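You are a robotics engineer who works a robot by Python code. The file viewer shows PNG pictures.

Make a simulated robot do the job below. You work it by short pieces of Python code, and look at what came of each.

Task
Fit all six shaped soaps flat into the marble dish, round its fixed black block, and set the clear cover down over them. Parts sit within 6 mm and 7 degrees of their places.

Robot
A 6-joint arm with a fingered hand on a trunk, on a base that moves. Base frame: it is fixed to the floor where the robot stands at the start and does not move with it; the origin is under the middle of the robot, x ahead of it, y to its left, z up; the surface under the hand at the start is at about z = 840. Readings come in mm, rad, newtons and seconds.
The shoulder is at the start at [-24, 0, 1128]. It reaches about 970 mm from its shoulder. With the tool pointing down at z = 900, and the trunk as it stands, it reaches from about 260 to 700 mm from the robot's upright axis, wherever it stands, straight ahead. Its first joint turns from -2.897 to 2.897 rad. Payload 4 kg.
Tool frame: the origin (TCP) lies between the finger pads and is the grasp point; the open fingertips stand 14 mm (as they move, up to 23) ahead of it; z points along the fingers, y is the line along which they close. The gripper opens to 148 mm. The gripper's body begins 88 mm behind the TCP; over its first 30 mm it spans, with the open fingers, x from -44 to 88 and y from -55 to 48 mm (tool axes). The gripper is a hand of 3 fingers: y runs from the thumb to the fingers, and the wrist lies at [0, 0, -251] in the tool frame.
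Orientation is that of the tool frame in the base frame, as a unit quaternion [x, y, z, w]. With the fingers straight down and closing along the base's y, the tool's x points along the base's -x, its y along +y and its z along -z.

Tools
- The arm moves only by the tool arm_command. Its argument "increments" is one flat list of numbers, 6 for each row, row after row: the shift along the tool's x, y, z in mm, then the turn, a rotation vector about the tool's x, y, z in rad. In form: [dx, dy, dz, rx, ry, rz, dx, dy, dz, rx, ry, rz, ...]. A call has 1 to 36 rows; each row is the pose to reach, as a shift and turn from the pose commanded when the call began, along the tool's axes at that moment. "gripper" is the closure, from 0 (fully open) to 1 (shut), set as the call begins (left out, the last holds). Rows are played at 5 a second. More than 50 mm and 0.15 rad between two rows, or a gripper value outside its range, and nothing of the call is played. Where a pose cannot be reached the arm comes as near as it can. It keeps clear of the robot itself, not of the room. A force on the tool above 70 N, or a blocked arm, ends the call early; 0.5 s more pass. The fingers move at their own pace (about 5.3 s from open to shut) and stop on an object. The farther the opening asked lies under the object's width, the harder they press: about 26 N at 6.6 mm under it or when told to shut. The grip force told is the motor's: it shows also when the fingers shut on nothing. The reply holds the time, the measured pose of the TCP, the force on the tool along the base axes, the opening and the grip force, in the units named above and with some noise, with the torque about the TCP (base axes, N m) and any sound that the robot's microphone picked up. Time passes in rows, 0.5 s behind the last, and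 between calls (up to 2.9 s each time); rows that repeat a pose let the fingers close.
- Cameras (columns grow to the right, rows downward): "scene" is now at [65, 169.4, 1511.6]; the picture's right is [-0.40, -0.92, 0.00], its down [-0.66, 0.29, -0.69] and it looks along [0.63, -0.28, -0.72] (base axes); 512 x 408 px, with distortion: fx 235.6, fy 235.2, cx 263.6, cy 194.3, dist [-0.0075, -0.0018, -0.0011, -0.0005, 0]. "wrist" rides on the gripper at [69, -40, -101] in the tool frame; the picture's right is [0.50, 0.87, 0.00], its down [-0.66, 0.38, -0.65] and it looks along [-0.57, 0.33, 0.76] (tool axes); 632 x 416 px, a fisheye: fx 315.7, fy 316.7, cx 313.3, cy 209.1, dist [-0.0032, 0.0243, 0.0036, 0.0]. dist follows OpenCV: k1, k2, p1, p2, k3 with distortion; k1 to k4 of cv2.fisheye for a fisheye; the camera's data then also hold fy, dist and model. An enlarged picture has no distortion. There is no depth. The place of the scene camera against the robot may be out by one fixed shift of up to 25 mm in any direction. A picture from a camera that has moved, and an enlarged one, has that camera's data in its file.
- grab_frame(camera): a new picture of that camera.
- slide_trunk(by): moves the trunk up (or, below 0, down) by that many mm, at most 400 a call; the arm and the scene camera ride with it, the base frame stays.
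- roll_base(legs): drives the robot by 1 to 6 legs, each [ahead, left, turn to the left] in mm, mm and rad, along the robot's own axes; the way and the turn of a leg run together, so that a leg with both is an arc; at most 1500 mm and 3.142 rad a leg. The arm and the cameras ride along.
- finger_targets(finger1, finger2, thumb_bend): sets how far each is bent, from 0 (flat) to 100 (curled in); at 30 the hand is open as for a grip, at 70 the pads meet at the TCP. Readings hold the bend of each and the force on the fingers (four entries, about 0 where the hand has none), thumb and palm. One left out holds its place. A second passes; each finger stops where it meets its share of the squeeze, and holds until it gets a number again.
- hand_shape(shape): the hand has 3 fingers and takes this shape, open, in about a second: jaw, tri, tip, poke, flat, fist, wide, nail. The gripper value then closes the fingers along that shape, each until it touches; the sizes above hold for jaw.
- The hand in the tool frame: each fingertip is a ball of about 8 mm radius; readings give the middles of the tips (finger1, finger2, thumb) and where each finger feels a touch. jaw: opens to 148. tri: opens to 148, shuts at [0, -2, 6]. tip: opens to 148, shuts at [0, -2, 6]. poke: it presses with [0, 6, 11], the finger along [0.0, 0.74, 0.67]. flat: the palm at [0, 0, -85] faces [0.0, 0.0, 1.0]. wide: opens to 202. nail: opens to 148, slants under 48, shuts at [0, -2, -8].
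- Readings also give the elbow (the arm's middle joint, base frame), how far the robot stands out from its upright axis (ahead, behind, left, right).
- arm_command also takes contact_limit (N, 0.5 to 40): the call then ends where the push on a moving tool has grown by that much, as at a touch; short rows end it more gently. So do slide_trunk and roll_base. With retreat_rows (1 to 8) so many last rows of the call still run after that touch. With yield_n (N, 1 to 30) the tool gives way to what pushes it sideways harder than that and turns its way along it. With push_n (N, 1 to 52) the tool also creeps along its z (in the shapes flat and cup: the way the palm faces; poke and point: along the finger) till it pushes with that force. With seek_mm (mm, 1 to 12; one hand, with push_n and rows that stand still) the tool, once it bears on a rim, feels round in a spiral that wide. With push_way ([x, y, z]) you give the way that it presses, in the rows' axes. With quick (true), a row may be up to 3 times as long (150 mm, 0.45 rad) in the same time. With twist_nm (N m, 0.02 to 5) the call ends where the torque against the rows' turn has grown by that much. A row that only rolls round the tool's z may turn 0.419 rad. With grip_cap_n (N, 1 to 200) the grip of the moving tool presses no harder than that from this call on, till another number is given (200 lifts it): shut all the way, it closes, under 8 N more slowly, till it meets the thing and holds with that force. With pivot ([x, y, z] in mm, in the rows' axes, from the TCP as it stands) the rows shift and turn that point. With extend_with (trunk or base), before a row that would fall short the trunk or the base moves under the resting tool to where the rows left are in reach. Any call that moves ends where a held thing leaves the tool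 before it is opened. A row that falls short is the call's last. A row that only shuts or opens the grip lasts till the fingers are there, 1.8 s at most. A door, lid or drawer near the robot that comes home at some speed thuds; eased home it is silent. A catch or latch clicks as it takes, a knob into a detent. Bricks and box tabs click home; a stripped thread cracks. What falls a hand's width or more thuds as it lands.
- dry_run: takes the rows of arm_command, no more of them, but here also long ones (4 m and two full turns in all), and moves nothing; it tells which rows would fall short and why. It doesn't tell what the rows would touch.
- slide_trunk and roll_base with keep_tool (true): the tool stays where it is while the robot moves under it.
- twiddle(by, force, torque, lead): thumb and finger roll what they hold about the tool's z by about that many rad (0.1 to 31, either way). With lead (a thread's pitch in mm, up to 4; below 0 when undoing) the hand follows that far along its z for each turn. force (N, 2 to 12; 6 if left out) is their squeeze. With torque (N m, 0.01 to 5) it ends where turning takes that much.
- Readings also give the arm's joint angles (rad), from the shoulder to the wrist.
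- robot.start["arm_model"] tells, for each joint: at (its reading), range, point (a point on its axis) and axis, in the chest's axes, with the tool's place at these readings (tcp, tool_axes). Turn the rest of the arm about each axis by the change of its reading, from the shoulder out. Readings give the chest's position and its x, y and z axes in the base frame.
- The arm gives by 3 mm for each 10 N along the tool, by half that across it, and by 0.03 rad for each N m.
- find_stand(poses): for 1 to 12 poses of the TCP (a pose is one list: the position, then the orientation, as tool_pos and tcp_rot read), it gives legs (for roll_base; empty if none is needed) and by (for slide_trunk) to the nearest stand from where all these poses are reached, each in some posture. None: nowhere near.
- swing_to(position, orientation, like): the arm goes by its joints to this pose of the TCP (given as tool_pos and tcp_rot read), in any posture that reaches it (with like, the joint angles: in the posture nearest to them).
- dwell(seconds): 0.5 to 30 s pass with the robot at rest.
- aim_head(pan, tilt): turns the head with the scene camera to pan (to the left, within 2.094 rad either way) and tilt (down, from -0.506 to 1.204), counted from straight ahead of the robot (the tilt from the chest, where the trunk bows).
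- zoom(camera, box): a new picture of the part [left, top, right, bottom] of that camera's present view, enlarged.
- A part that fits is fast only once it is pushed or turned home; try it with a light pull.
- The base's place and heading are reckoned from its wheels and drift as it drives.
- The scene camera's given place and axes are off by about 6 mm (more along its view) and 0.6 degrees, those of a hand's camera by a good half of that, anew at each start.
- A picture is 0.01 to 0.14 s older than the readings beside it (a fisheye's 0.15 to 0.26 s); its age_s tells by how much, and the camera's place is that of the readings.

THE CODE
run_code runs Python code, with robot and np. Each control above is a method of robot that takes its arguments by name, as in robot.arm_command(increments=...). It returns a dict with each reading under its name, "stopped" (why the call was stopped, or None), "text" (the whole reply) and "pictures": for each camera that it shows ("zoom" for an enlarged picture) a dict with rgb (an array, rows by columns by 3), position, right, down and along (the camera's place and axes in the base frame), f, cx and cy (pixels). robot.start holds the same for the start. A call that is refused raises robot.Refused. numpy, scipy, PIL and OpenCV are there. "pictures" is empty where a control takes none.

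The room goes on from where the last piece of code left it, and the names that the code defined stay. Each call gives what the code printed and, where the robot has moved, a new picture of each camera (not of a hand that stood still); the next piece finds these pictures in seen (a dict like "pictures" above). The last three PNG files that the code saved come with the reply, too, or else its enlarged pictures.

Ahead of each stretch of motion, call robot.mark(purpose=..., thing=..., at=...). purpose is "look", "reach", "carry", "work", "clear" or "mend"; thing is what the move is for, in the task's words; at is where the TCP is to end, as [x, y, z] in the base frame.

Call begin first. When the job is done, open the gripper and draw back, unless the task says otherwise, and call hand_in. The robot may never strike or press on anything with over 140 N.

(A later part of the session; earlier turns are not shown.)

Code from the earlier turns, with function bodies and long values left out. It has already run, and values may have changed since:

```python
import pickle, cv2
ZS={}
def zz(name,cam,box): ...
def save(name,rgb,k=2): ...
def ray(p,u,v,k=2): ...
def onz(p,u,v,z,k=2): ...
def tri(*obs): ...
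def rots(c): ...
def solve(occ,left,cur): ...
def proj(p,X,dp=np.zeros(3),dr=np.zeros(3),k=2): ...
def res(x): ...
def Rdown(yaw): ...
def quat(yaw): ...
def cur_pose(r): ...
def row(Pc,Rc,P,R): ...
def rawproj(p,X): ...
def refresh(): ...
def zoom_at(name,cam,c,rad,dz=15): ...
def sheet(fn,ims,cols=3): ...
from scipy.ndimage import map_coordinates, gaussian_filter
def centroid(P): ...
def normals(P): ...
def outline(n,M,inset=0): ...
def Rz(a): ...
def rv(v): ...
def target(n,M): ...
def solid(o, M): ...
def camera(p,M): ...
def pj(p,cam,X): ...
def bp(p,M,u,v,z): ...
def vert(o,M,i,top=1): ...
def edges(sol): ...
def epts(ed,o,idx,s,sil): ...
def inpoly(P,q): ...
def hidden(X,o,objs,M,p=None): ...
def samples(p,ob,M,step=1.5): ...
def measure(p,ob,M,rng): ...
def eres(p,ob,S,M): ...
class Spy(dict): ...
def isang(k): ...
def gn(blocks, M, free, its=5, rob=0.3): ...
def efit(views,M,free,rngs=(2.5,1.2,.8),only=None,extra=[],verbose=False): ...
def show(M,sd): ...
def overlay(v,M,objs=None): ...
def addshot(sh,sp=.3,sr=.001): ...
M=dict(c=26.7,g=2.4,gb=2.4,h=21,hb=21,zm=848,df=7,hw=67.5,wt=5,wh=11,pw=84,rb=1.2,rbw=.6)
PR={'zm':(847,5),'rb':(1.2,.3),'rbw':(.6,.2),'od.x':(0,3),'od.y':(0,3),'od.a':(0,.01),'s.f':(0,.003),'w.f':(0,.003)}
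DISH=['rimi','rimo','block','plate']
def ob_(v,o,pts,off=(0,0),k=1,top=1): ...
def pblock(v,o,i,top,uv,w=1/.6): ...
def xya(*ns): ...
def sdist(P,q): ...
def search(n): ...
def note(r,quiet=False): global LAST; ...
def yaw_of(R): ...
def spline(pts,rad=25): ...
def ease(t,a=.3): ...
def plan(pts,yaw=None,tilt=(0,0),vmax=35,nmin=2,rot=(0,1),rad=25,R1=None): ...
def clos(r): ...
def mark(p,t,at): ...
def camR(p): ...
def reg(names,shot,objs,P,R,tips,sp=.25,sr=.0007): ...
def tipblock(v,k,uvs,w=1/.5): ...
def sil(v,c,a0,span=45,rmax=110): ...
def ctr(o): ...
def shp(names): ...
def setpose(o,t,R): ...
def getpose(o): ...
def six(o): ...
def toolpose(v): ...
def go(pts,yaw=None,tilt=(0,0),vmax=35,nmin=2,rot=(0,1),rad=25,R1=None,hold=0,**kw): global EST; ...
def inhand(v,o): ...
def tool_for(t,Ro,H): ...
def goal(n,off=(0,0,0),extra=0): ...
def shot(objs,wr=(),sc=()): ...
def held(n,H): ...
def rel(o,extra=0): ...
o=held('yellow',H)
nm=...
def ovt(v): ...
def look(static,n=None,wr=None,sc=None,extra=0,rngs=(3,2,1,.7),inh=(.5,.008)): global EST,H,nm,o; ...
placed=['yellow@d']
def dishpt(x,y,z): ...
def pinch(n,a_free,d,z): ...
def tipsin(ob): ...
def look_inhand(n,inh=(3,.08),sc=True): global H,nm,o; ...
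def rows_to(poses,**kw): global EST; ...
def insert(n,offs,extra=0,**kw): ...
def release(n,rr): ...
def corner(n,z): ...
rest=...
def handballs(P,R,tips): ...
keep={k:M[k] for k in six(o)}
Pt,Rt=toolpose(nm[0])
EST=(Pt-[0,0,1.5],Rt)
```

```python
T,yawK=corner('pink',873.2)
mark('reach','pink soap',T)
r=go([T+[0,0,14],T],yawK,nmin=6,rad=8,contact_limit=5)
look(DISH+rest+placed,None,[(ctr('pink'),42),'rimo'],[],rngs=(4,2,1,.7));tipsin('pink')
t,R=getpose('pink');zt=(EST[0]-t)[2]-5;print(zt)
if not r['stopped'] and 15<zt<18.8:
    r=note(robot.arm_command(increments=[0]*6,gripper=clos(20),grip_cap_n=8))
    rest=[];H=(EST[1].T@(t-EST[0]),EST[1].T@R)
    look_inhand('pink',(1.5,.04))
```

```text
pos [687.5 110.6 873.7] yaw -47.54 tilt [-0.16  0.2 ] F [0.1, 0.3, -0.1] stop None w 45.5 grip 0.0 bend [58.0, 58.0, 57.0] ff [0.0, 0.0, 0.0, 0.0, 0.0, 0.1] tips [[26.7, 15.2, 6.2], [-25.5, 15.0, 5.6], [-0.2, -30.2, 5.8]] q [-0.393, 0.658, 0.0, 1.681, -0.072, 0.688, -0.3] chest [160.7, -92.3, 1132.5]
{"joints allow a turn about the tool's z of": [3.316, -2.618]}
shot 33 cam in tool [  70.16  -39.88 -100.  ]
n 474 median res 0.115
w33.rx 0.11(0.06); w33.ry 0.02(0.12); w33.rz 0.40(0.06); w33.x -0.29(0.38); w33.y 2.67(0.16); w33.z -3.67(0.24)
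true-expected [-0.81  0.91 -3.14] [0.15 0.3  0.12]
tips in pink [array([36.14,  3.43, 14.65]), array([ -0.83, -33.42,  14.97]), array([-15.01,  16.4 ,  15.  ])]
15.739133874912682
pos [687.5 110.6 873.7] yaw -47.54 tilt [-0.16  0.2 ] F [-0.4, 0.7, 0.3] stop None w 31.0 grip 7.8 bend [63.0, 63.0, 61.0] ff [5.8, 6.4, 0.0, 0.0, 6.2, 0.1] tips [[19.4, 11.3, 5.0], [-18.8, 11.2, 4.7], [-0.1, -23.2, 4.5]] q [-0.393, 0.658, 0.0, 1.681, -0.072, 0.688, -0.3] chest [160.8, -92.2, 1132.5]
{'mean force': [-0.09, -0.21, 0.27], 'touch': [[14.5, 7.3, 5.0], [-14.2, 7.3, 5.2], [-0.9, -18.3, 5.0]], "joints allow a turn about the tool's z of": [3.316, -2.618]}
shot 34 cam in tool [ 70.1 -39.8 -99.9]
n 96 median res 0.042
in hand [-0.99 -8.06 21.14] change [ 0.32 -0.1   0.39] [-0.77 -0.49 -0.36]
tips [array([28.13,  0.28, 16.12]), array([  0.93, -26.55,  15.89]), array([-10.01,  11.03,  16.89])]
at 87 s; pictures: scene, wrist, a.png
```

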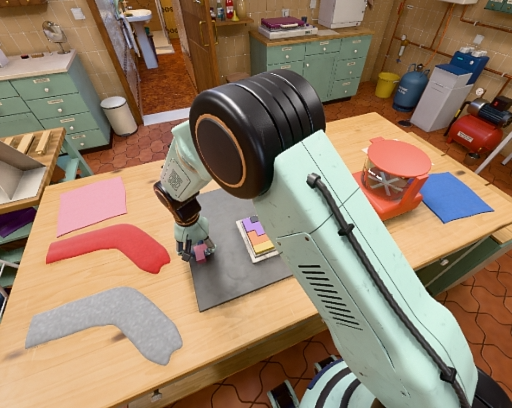

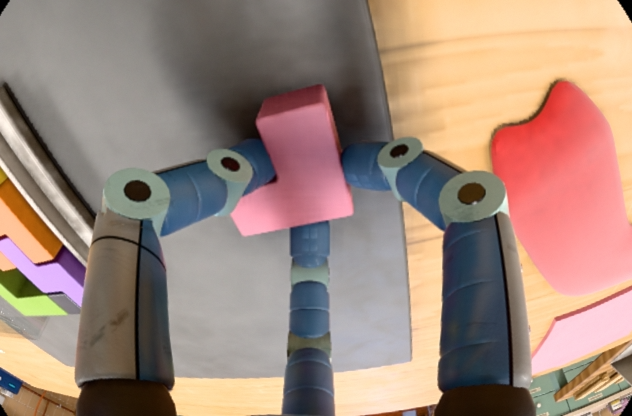

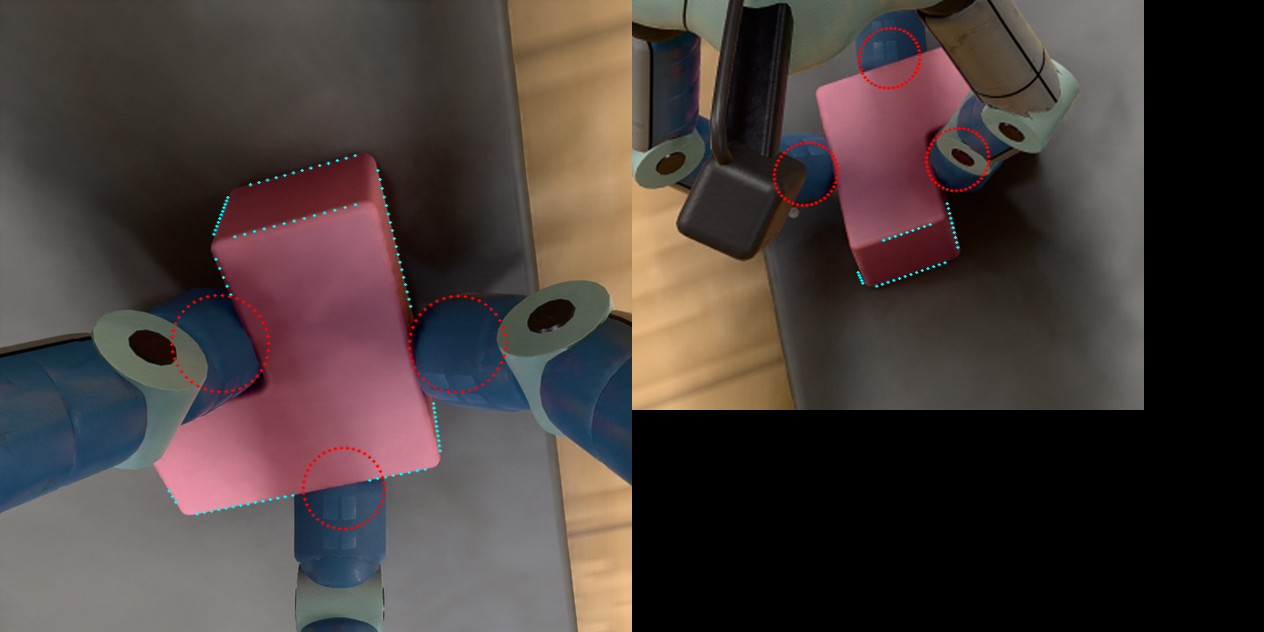

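```python
T,RT=tool_for(*goal('pink',(0,-.3,29)),H)
mark('carry','pink soap',T)
r=go([EST[0]+[0,0,60],T+[0,0,18],T],R1=RT,rot=(.15,.92),rad=20,vmax=32,hold=1)
look(DISH+placed,'pink',['rimo',(ctr('block'),35)],['rimo'],inh=(2,.04),rngs=(6,4,2,1,.7))
efit(nm,M,xya(*placed),only=placed,rngs=(1.2,.7,.5));[rel(x) for x in placed];sheet('a.png',[ovt(v) for v in nm])
```

```text
pos [ 687.2 -129.3  915.6] yaw -136.82 tilt [0.3  1.11] F [-0.2, 0.3, 0.0] stop None w 30.3 grip 8.1 bend [63.0, 63.0, 61.0] ff [5.5, 6.1, 0.1, 0.0, 6.8, 0.0] tips [[19.4, 11.3, 5.0], [-17.3, 9.7, 4.9], [-0.1, -23.2, 4.5]] q [0.08, 0.494, 0.0, 1.836, 0.047, 0.681, 0.698] chest [160.7, -92.3, 1132.5]
{'touch': [[14.7, 6.8, 4.8], [-14.2, 5.6, 5.2], [-0.3, -18.0, 5.8]], "joints allow a turn about the tool's z of": [2.269, -3.665]}
shot 35 cam in tool [ 68.07 -41.08 -99.73]
n 2695 median res 0.134
w35.rx 0.38(0.08); w35.ry 0.11(0.08); w35.rz 0.34(0.05); w35.x 5.89(0.22); w35.y 1.96(0.21); w35.z -2.18(0.12)
true-expected [ 1.57 -2.36  1.6 ] [ 0.28 -0.25  0.1 ]
pink@h35 offset [ 1.71 -2.53 30.6 ] rot [ 0.29 -0.25  0.1 ]
n 432 median res 0.133
pink@h35 offset [ 1.3  -2.13 30.69] rot [-0.13 -0.07  0.12]
n 1789 median res 0.084
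yellow@d offset [-1.16  0.78  0.  ] rot [0.   0.   0.08]
orange@d offset [-1.92  0.65  0.  ] rot [0.   0.   0.05]
purple@d offset [-0.67  0.13  0.  ] rot [ 0.    0.   -0.44]
blue@d offset [-0.74  0.58  0.  ] rot [ 0.    0.   -0.11]
green@d offset [ 0.64 -0.41  0.  ] rot [0.   0.   0.11]
at 91 s; pictures: scene, wrist, a.png
```

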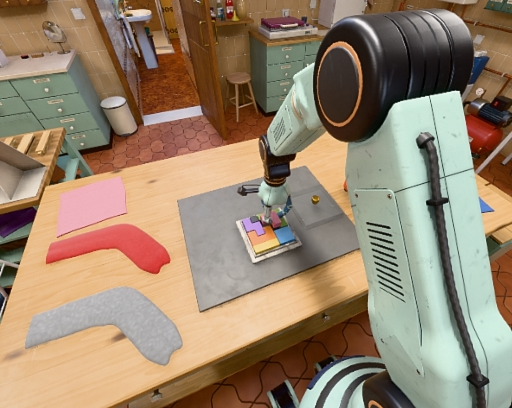

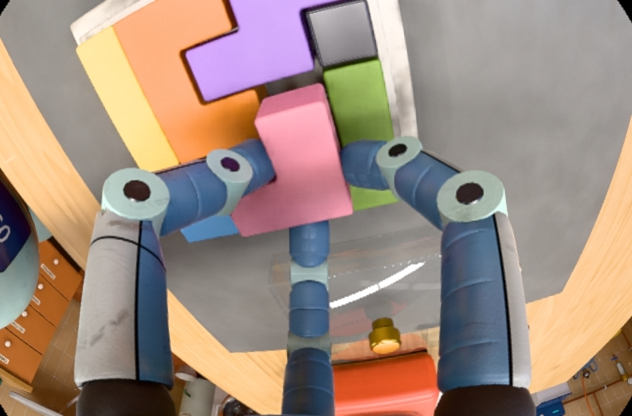

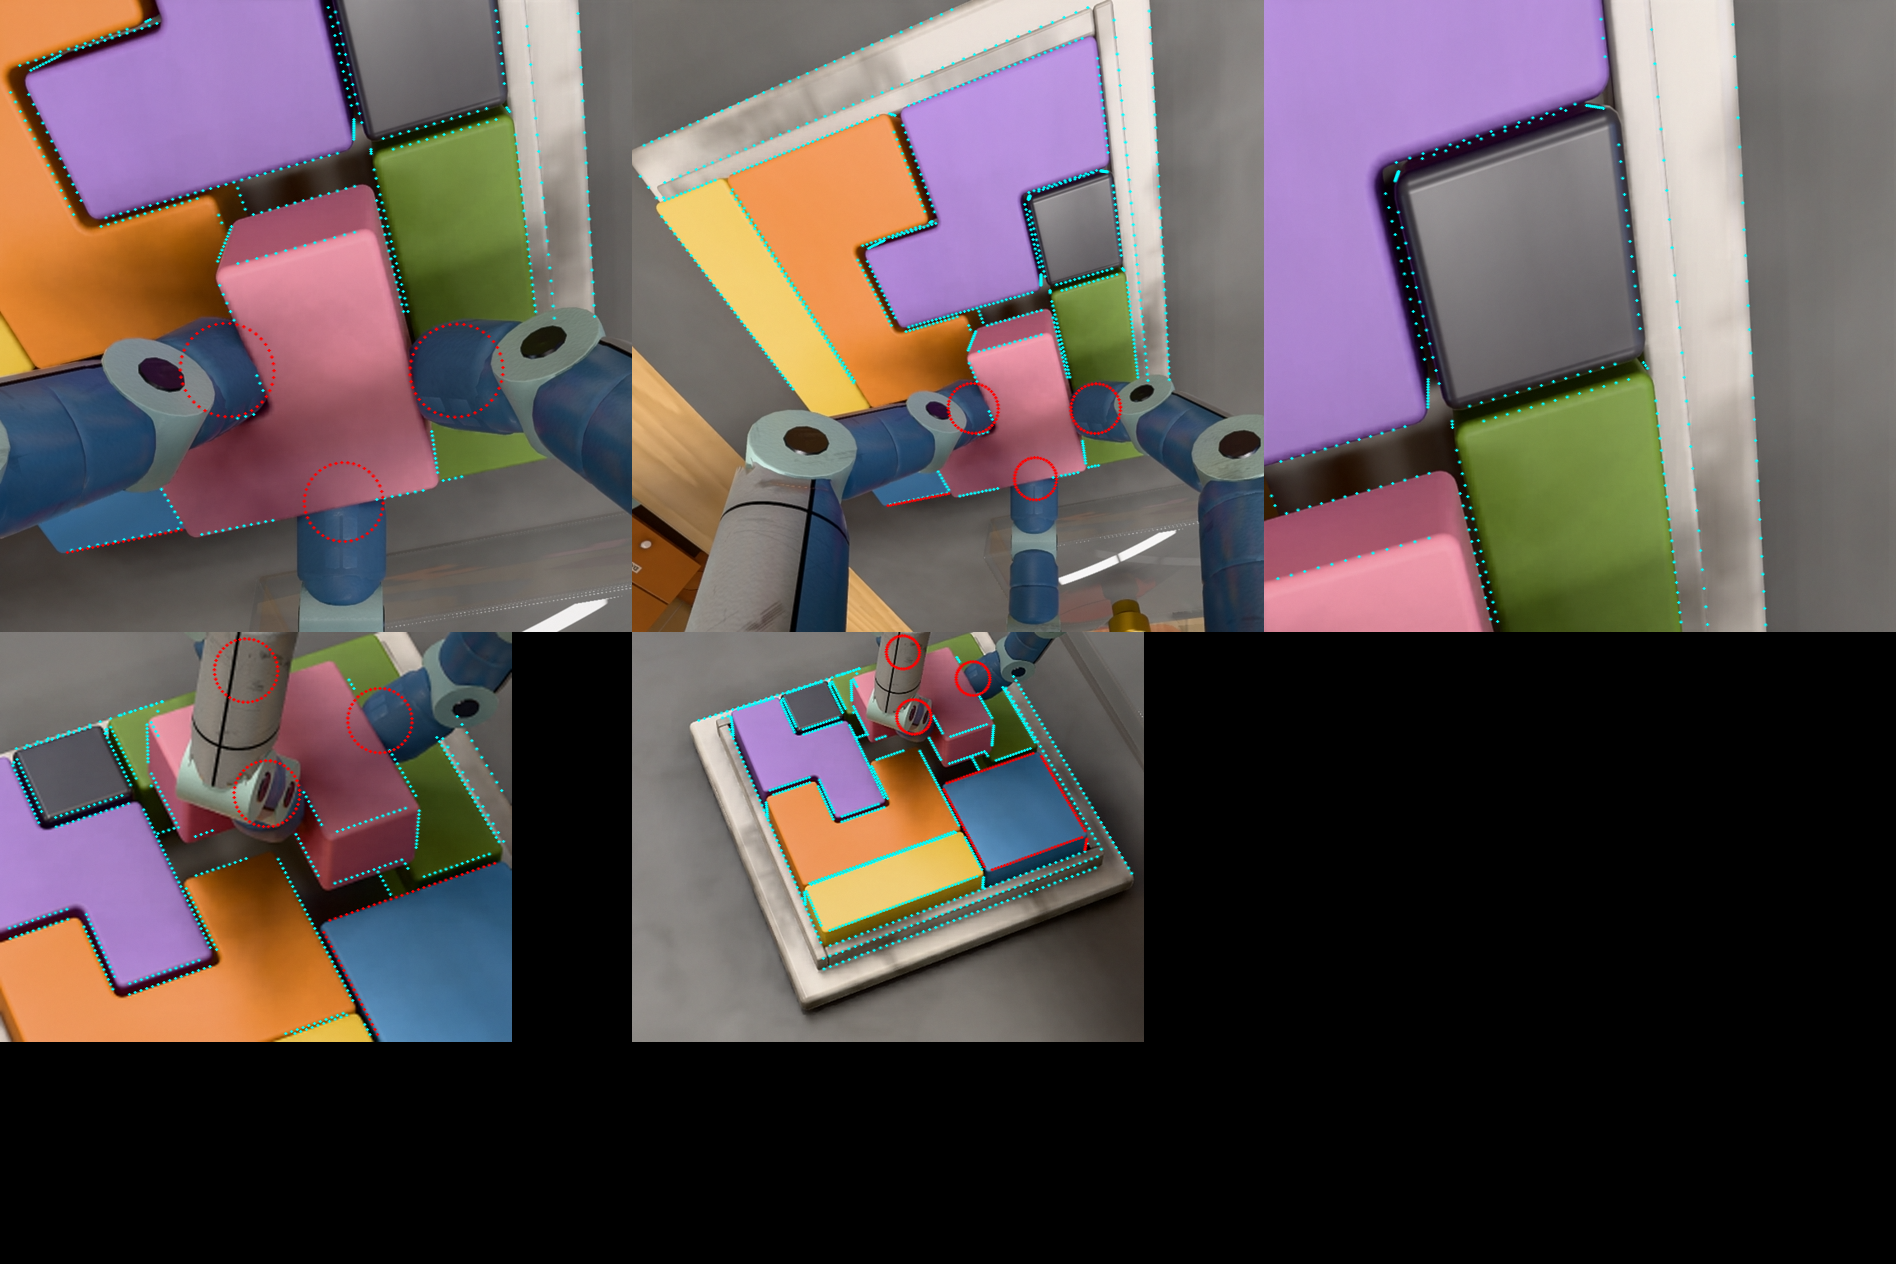

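```python
r=insert('pink',[(.6,-1,29.5),(0,-.15,27),(0,-.15,24.5),(0,-.15,22.3),(0,-.15,20),(0,-.15,17.5),(0,-.15,15.5),(0,-.15,14)],contact_limit=3)
look(DISH+placed,'pink',['rimo',(ctr('block'),35)],['rimo'],inh=(1,.03))
```

```text
pos [ 685.4 -127.4  901.8] yaw -136.82 tilt [0.24 0.96] F [0.1, -0.3, 1.0] stop stopped in row 8: the force on the tool changed by as much as was asked; the commanded pose now lies on the row's line, as far along as the tool got w 30.3 grip 8.5 bend [63.0, 63.0, 61.0] ff [5.6, 7.3, 0.1, 0.0, 6.9, 0.1] tips [[19.4, 11.3, 5.0], [-17.3, 9.7, 4.9], [-0.1, -23.2, 4.5]] q [0.077, 0.52, 0.0, 1.841, 0.047, 0.646, 0.7] chest [160.7, -92.3, 1132.5]
{'touch': [[15.2, 6.8, 4.8], [-14.8, 7.1, 7.0], [-0.1, -19.1, 4.9]], "joints allow a turn about the tool's z of": [2.269, -3.665], 'stopped in row 8': "the force on the tool changed by as much as was asked; the commanded pose now lies on the row's line, as far along as the tool got"}
shot 36 cam in tool [ 68.76 -39.79 -99.15]
n 2638 median res 0.120
w36.rx 0.15(0.07); w36.ry 0.07(0.07); w36.rz 0.37(0.04); w36.x 4.46(0.18); w36.y 2.77(0.16); w36.z -3.93(0.11)
true-expected [ 0.39  0.11 -2.25] [-0.12 -0.2   0.06]
pink@h36 offset [-0.11 -0.26 14.6 ] rot [-0.4  -0.21  0.18]
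n 339 median res 0.106
pink@h36 offset [-0.11 -0.33 14.75] rot [-0.47  0.1   0.83]
at 93 s; pictures: scene, wrist, a.png
```

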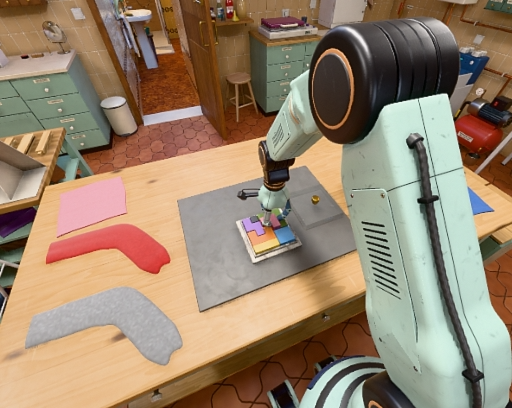

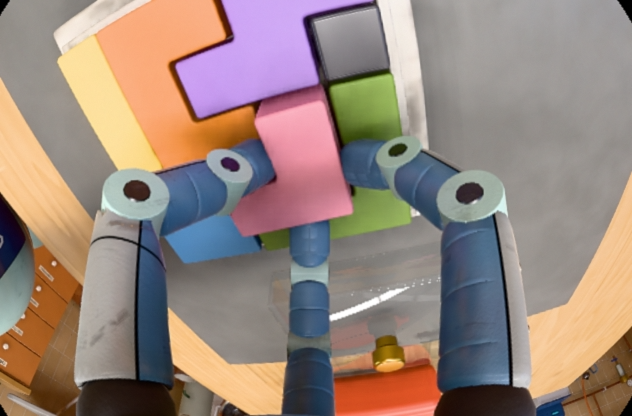

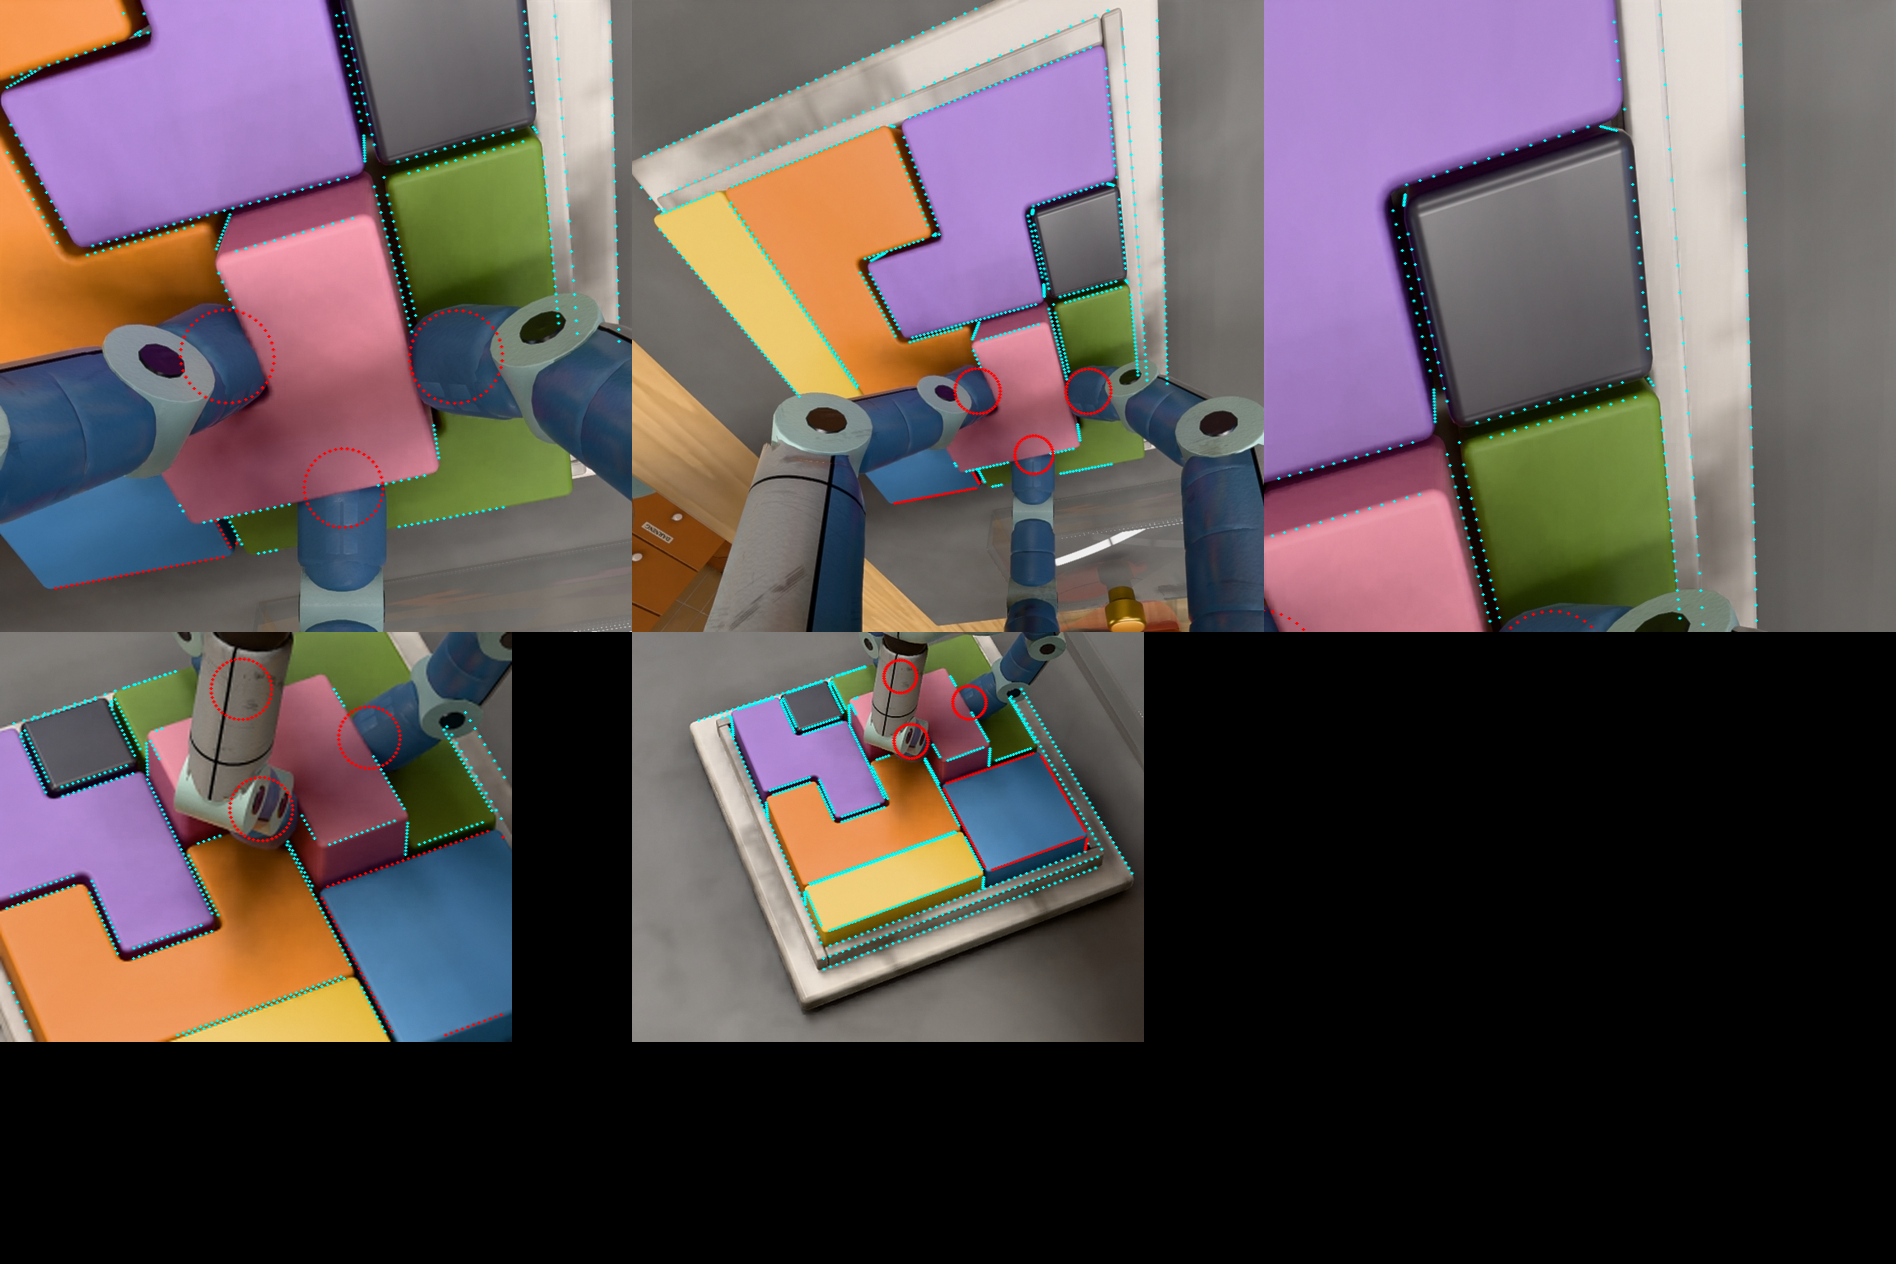

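```python
release('pink soap',28)
t,R=goal('pink',(0,-.2,0));H=(EST[1].T@(t-EST[0]),EST[1].T@R)
kn=np.array([M['cover.x'],M['cover.y'],M['zm']+42])
look(DISH+placed,'pink',['rimo',(kn,28),(kn-[0,0,25],110)],['rimo',(kn,30),(kn-[0,0,25],125)],inh=(2,.05))
sheet('b.png',[ZS[nm[2]]['rgb'],ZS[nm[6]]['rgb'],overlay(nm[3],M,['cover']),overlay(nm[7],M,['cover'])],2);sheet('a.png',[ovt(nm[i]) for i in(0,5)]);print(nm)
```

```text
pos [ 685.4 -127.3  901.7] yaw -136.82 tilt [0.24 0.96] F [-0.2, 0.1, 1.3] stop None w 38.1 grip 0.0 bend [60.0, 61.0, 60.0] ff [0.0, 0.5, 0.0, 0.1, 0.1, 0.1] tips [[21.6, 13.8, 5.8], [-21.5, 11.4, 5.4], [-0.1, -26.7, 5.4]] q [0.077, 0.52, 0.0, 1.841, 0.047, 0.646, 0.7] chest [160.7, -92.2, 1132.5]
{'mean force': [0.11, 0.27, 0.58], 'touch': [None, [-19.8, 12.0, 13.7], None], "joints allow a turn about the tool's z of": [2.269, -3.665]}
shot 37 cam in tool [ 68.76 -39.79 -99.25]
n 2831 median res 0.116
w37.rx 0.14(0.07); w37.ry 0.06(0.08); w37.rz 0.38(0.04); w37.x 4.42(0.20); w37.y 2.75(0.17); w37.z -3.92(0.12)
true-expected [-0.02  0.1  -0.01] [ 0.01 -0.01  0.  ]
pink@h37 offset [-0.02 -0.1  -0.01] rot [ 0.01 -0.01  0.  ]
n 393 median res 0.113
pink@h37 offset [-0.73 -0.19  0.27] rot [-0.42 -1.28  3.94]
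['w37_0', 'w37_1', 'w37_2', 'w37_3', 's37_0', 's37_1', 's37_2', 's37_3']
at 94 s; pictures: scene, wrist, b.png, a.png
```

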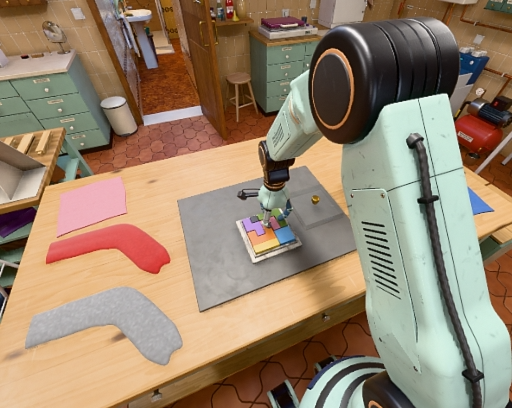

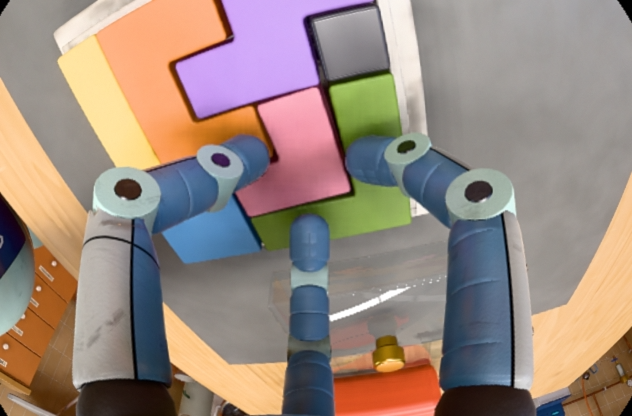

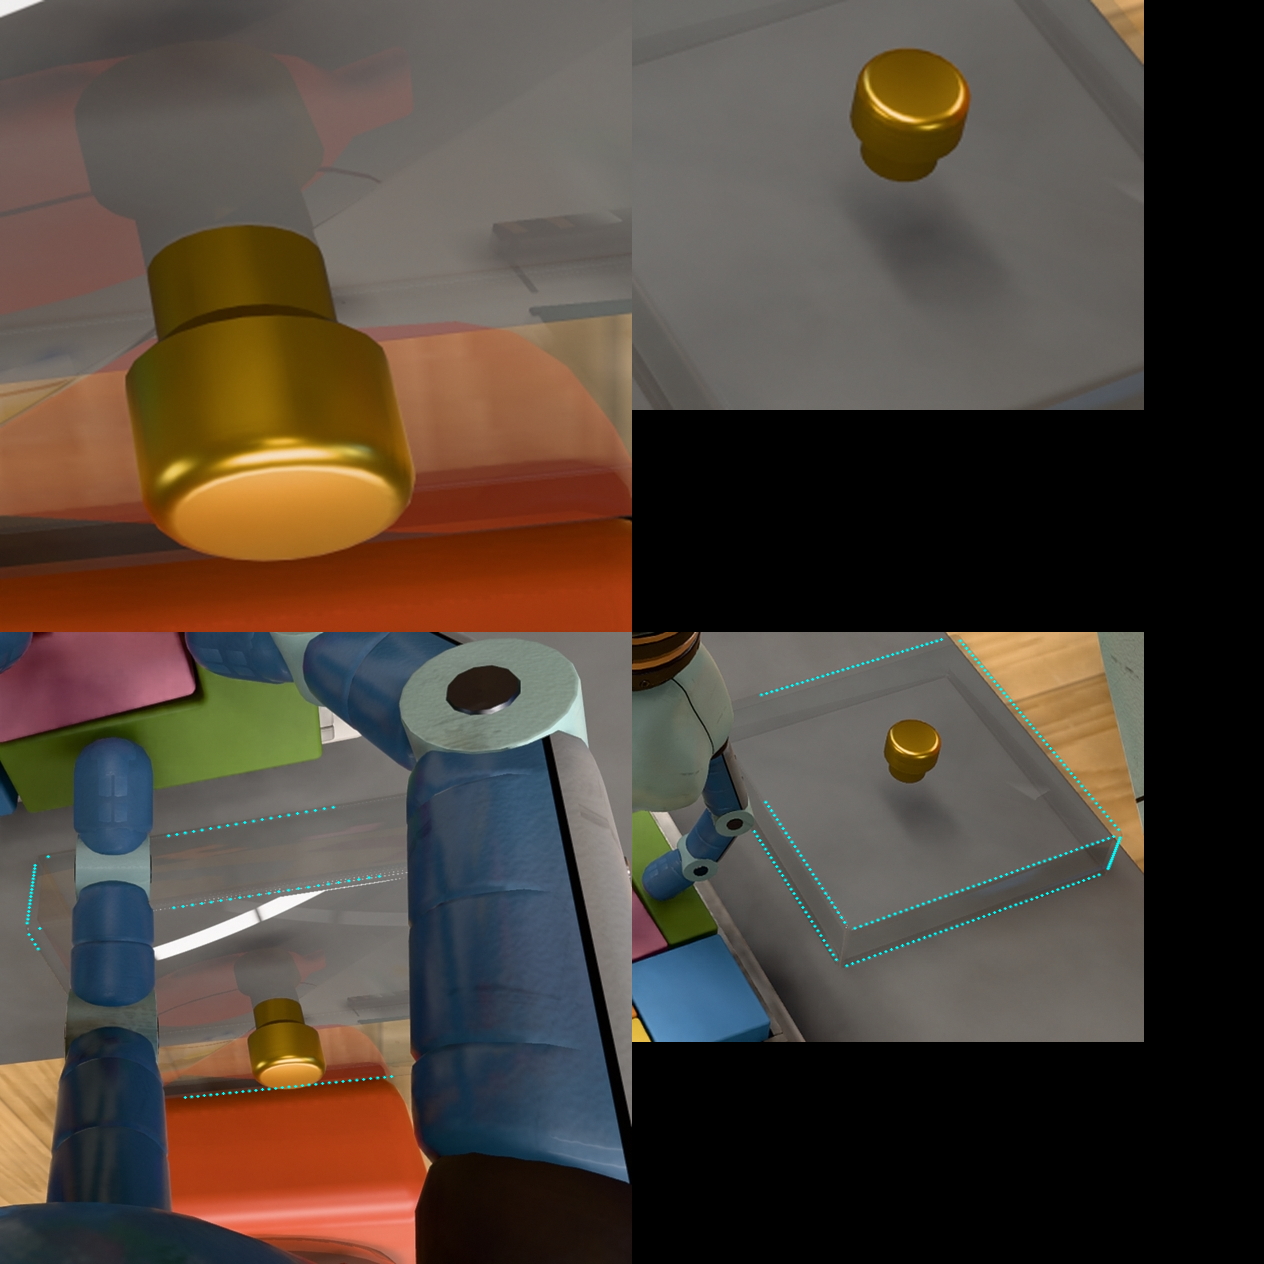

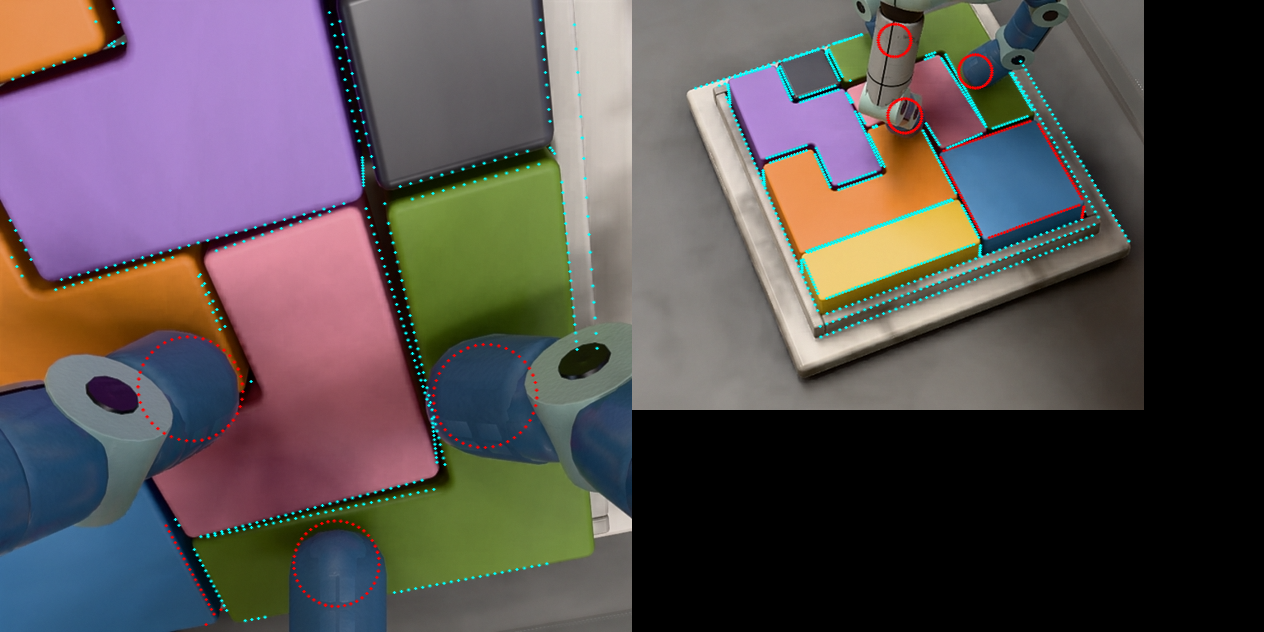

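```python
t,R=getpose(o);setpose('pink@d',t,R);placed.append('pink@d')
def knobmask(v):
    im=gaussian_filter(ZS[v]['rgb'].astype(float),(1,1,0));r_,g_,b_=im.transpose(2,0,1)
    m=((b_<.55*g_)&(g_>.55*r_)&(g_<.95*r_)).astype(np.uint8);return m
def hull_support(v,roi):
    m=knobmask(v);mm=np.zeros_like(m);mm[roi[1]:roi[3],roi[0]:roi[2]]=m[roi[1]:roi[3],roi[0]:roi[2]];mm=cv2.morphologyEx(mm,cv2.MORPH_OPEN,np.ones((3,3)))
    pts=np.argwhere(mm)[:,::-1];D=np.array([[np.cos(a),np.sin(a)] for a in np.arange(0,6.28,.2)]);return D,(pts@D.T).max(0)+.3
def knobpts(M,c):
    a=np.arange(0,6.283,.1);out=[]
    prof=[(M['kn'],0),(M['kr'],M['k1'])]+[(M['kr']-3+3*np.cos(x),M['k2']-3+3*np.sin(x)) for x in np.linspace(0,1.57,5)]
    return np.concatenate([np.c_[c[0]+r*np.cos(a),c[1]+r*np.sin(a),np.full(len(a),c[2]+z)] for r,z in prof])
def kblock(v,D,S,o='knob'):
    def fn(M):
        p=ZS[v];cam=camera(p,M);c=np.array([M[o+'.x'],M[o+'.y'],M[o+'.z']]);return ((pj(p,cam,knobpts(M,c))@D.T).max(0)-S)*((c-cam[0])@cam[1][:,2])/cam[2]
    return fn,2
M.update({'kn':8.5,'kr':12.5,'k1':11.,'k2':26.,'knob.x':M['cover.x'],'knob.y':M['cover.y'],'knob.z':M['zm']+30.3})
KB=[kblock('s37_2',*hull_support('s37_2',(190,30,370,200))),kblock('wright',*hull_support('wright',(235,375,335,470))),kblock('w1cover',*hull_support('w1cover',(265,350,360,460)))]
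pts=np.array([(147,268),(165,243),(200,229),(245,225),(295,231),(321,250),(385,348),(415,478),(405,513),(370,541),(320,557),(265,561),(205,552),(165,530),(142,490),(126,378)],float)
D=np.array([[np.cos(a),np.sin(a)] for a in np.arange(0,6.28,.2)]);KB.append(kblock('w37_2',D,(pts@D.T).max(0)))
sd=gn(KB,M,['kn','kr','k1','k2','knob.x','knob.y','knob.z'],10,.5);show(M,sd);print([np.abs(f(M)).mean() for f,w in KB])
save('a.png',ZS['w14_1']['rgb']);save('b.png',ZS['w1cover']['rgb'])
```

```text
kn 8.47(0.25); kr 12.80(0.10); k1 12.19(0.86); k2 24.63(0.36); knob.x 702.59(0.09); knob.y -298.50(0.08); knob.z 879.32(0.32)
[np.float64(0.130827819391648), np.float64(0.3737614544293997), np.float64(0.13163234330173718), np.float64(0.19828967240229228)]
at 94 s; pictures: a.png, b.png
```

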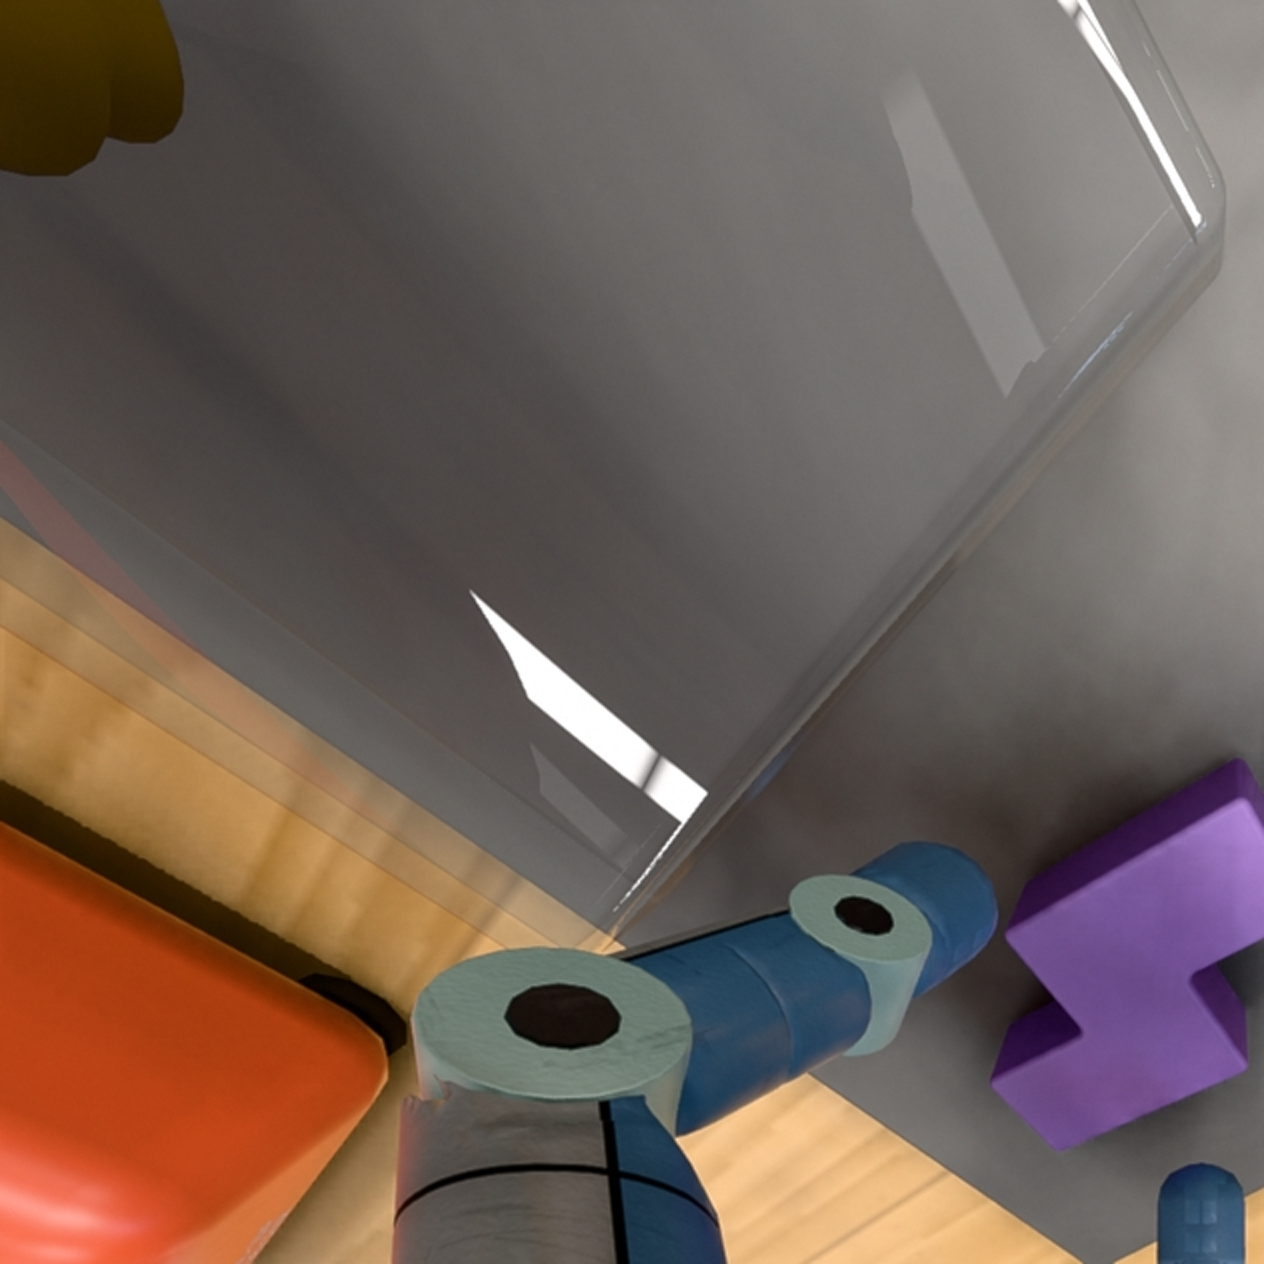

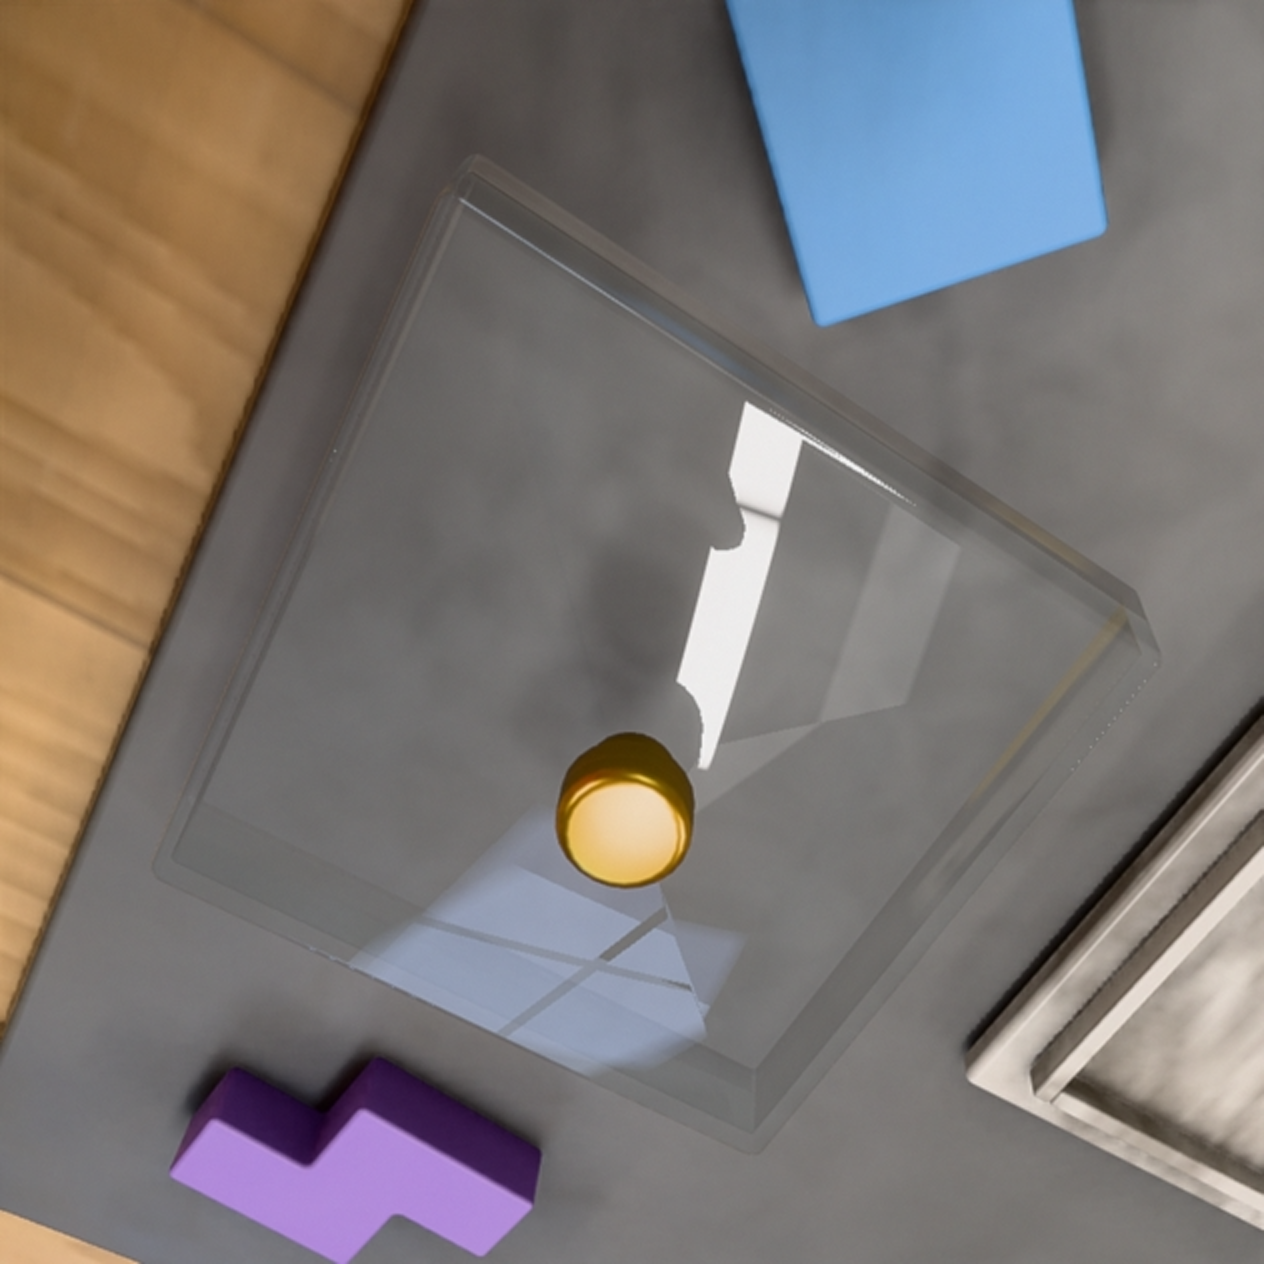

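```python
T=np.array([M['knob.x'],M['knob.y'],901.]);yawC=yaw_of(EST[1])
mark('reach','clear cover',T)
r=go([EST[0]+[0,0,42],T+[0,0,42],T+[0,0,26]],yawC,rad=18,vmax=35,hold=1)
kn=T-[0,0,10]
nm=shot(DISH+placed,[(kn,25),(kn-[0,0,25],112)],[(ctr('rimo')+[0,0,8],100),(ctr('pink@d'),50),(kn,40)])
efit(nm[2:],M,shp(nm[2:]),only=DISH+placed[:5],rngs=(1,.7))
for k in six('pink@d'):PR.pop(k,None)
M['pink@d.z']=M['pink@d.rx']=M['pink@d.ry']=0.
efit(nm[2:],M,xya(*placed),only=placed,rngs=(1,.7,.5));[rel(x) for x in placed]
sheet('a.png',[ZS[nm[0]]['rgb'],overlay(nm[1],M,['cover'])]);save('b.png',ZS[nm[2]]['rgb']);save('c.png',overlay(nm[3],M))
```

```text
pos [ 698.  -298.5  931.4] yaw -137.18 tilt [-0.23  0.28] F [0.2, -0.1, 0.5] stop None w 40.3 grip 0.0 bend [60.0, 60.0, 59.0] ff [0.0, 0.0, 0.0, 0.1, 0.0, 0.0] tips [[24.0, 14.6, 5.7], [-23.3, 13.3, 6.8], [-0.4, -27.9, 5.4]] q [0.391, 0.579, 0.0, 1.62, 0.07, 0.827, 0.386] chest [160.7, -92.2, 1132.5]
{"joints allow a turn about the tool's z of": [2.618, -3.316]}
shot 38 cam in tool [  68.16  -40.03 -100.93]
n 1610 median res 0.108
n 1408 median res 0.083
yellow@d offset [-1.16  0.69  0.  ] rot [0.  0.  0.1]
orange@d offset [-1.82  0.54  0.  ] rot [0.   0.   0.04]
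purple@d offset [-0.63  0.13  0.  ] rot [ 0.    0.   -0.34]
blue@d offset [-0.76  0.63  0.  ] rot [ 0.    0.   -0.02]
green@d offset [ 0.6  -0.43  0.  ] rot [0.   0.   0.23]
pink@d offset [-0.46 -0.21  0.  ] rot [0.   0.   3.08]
at 96 s; pictures: scene, wrist, a.png, b.png, c.png
```

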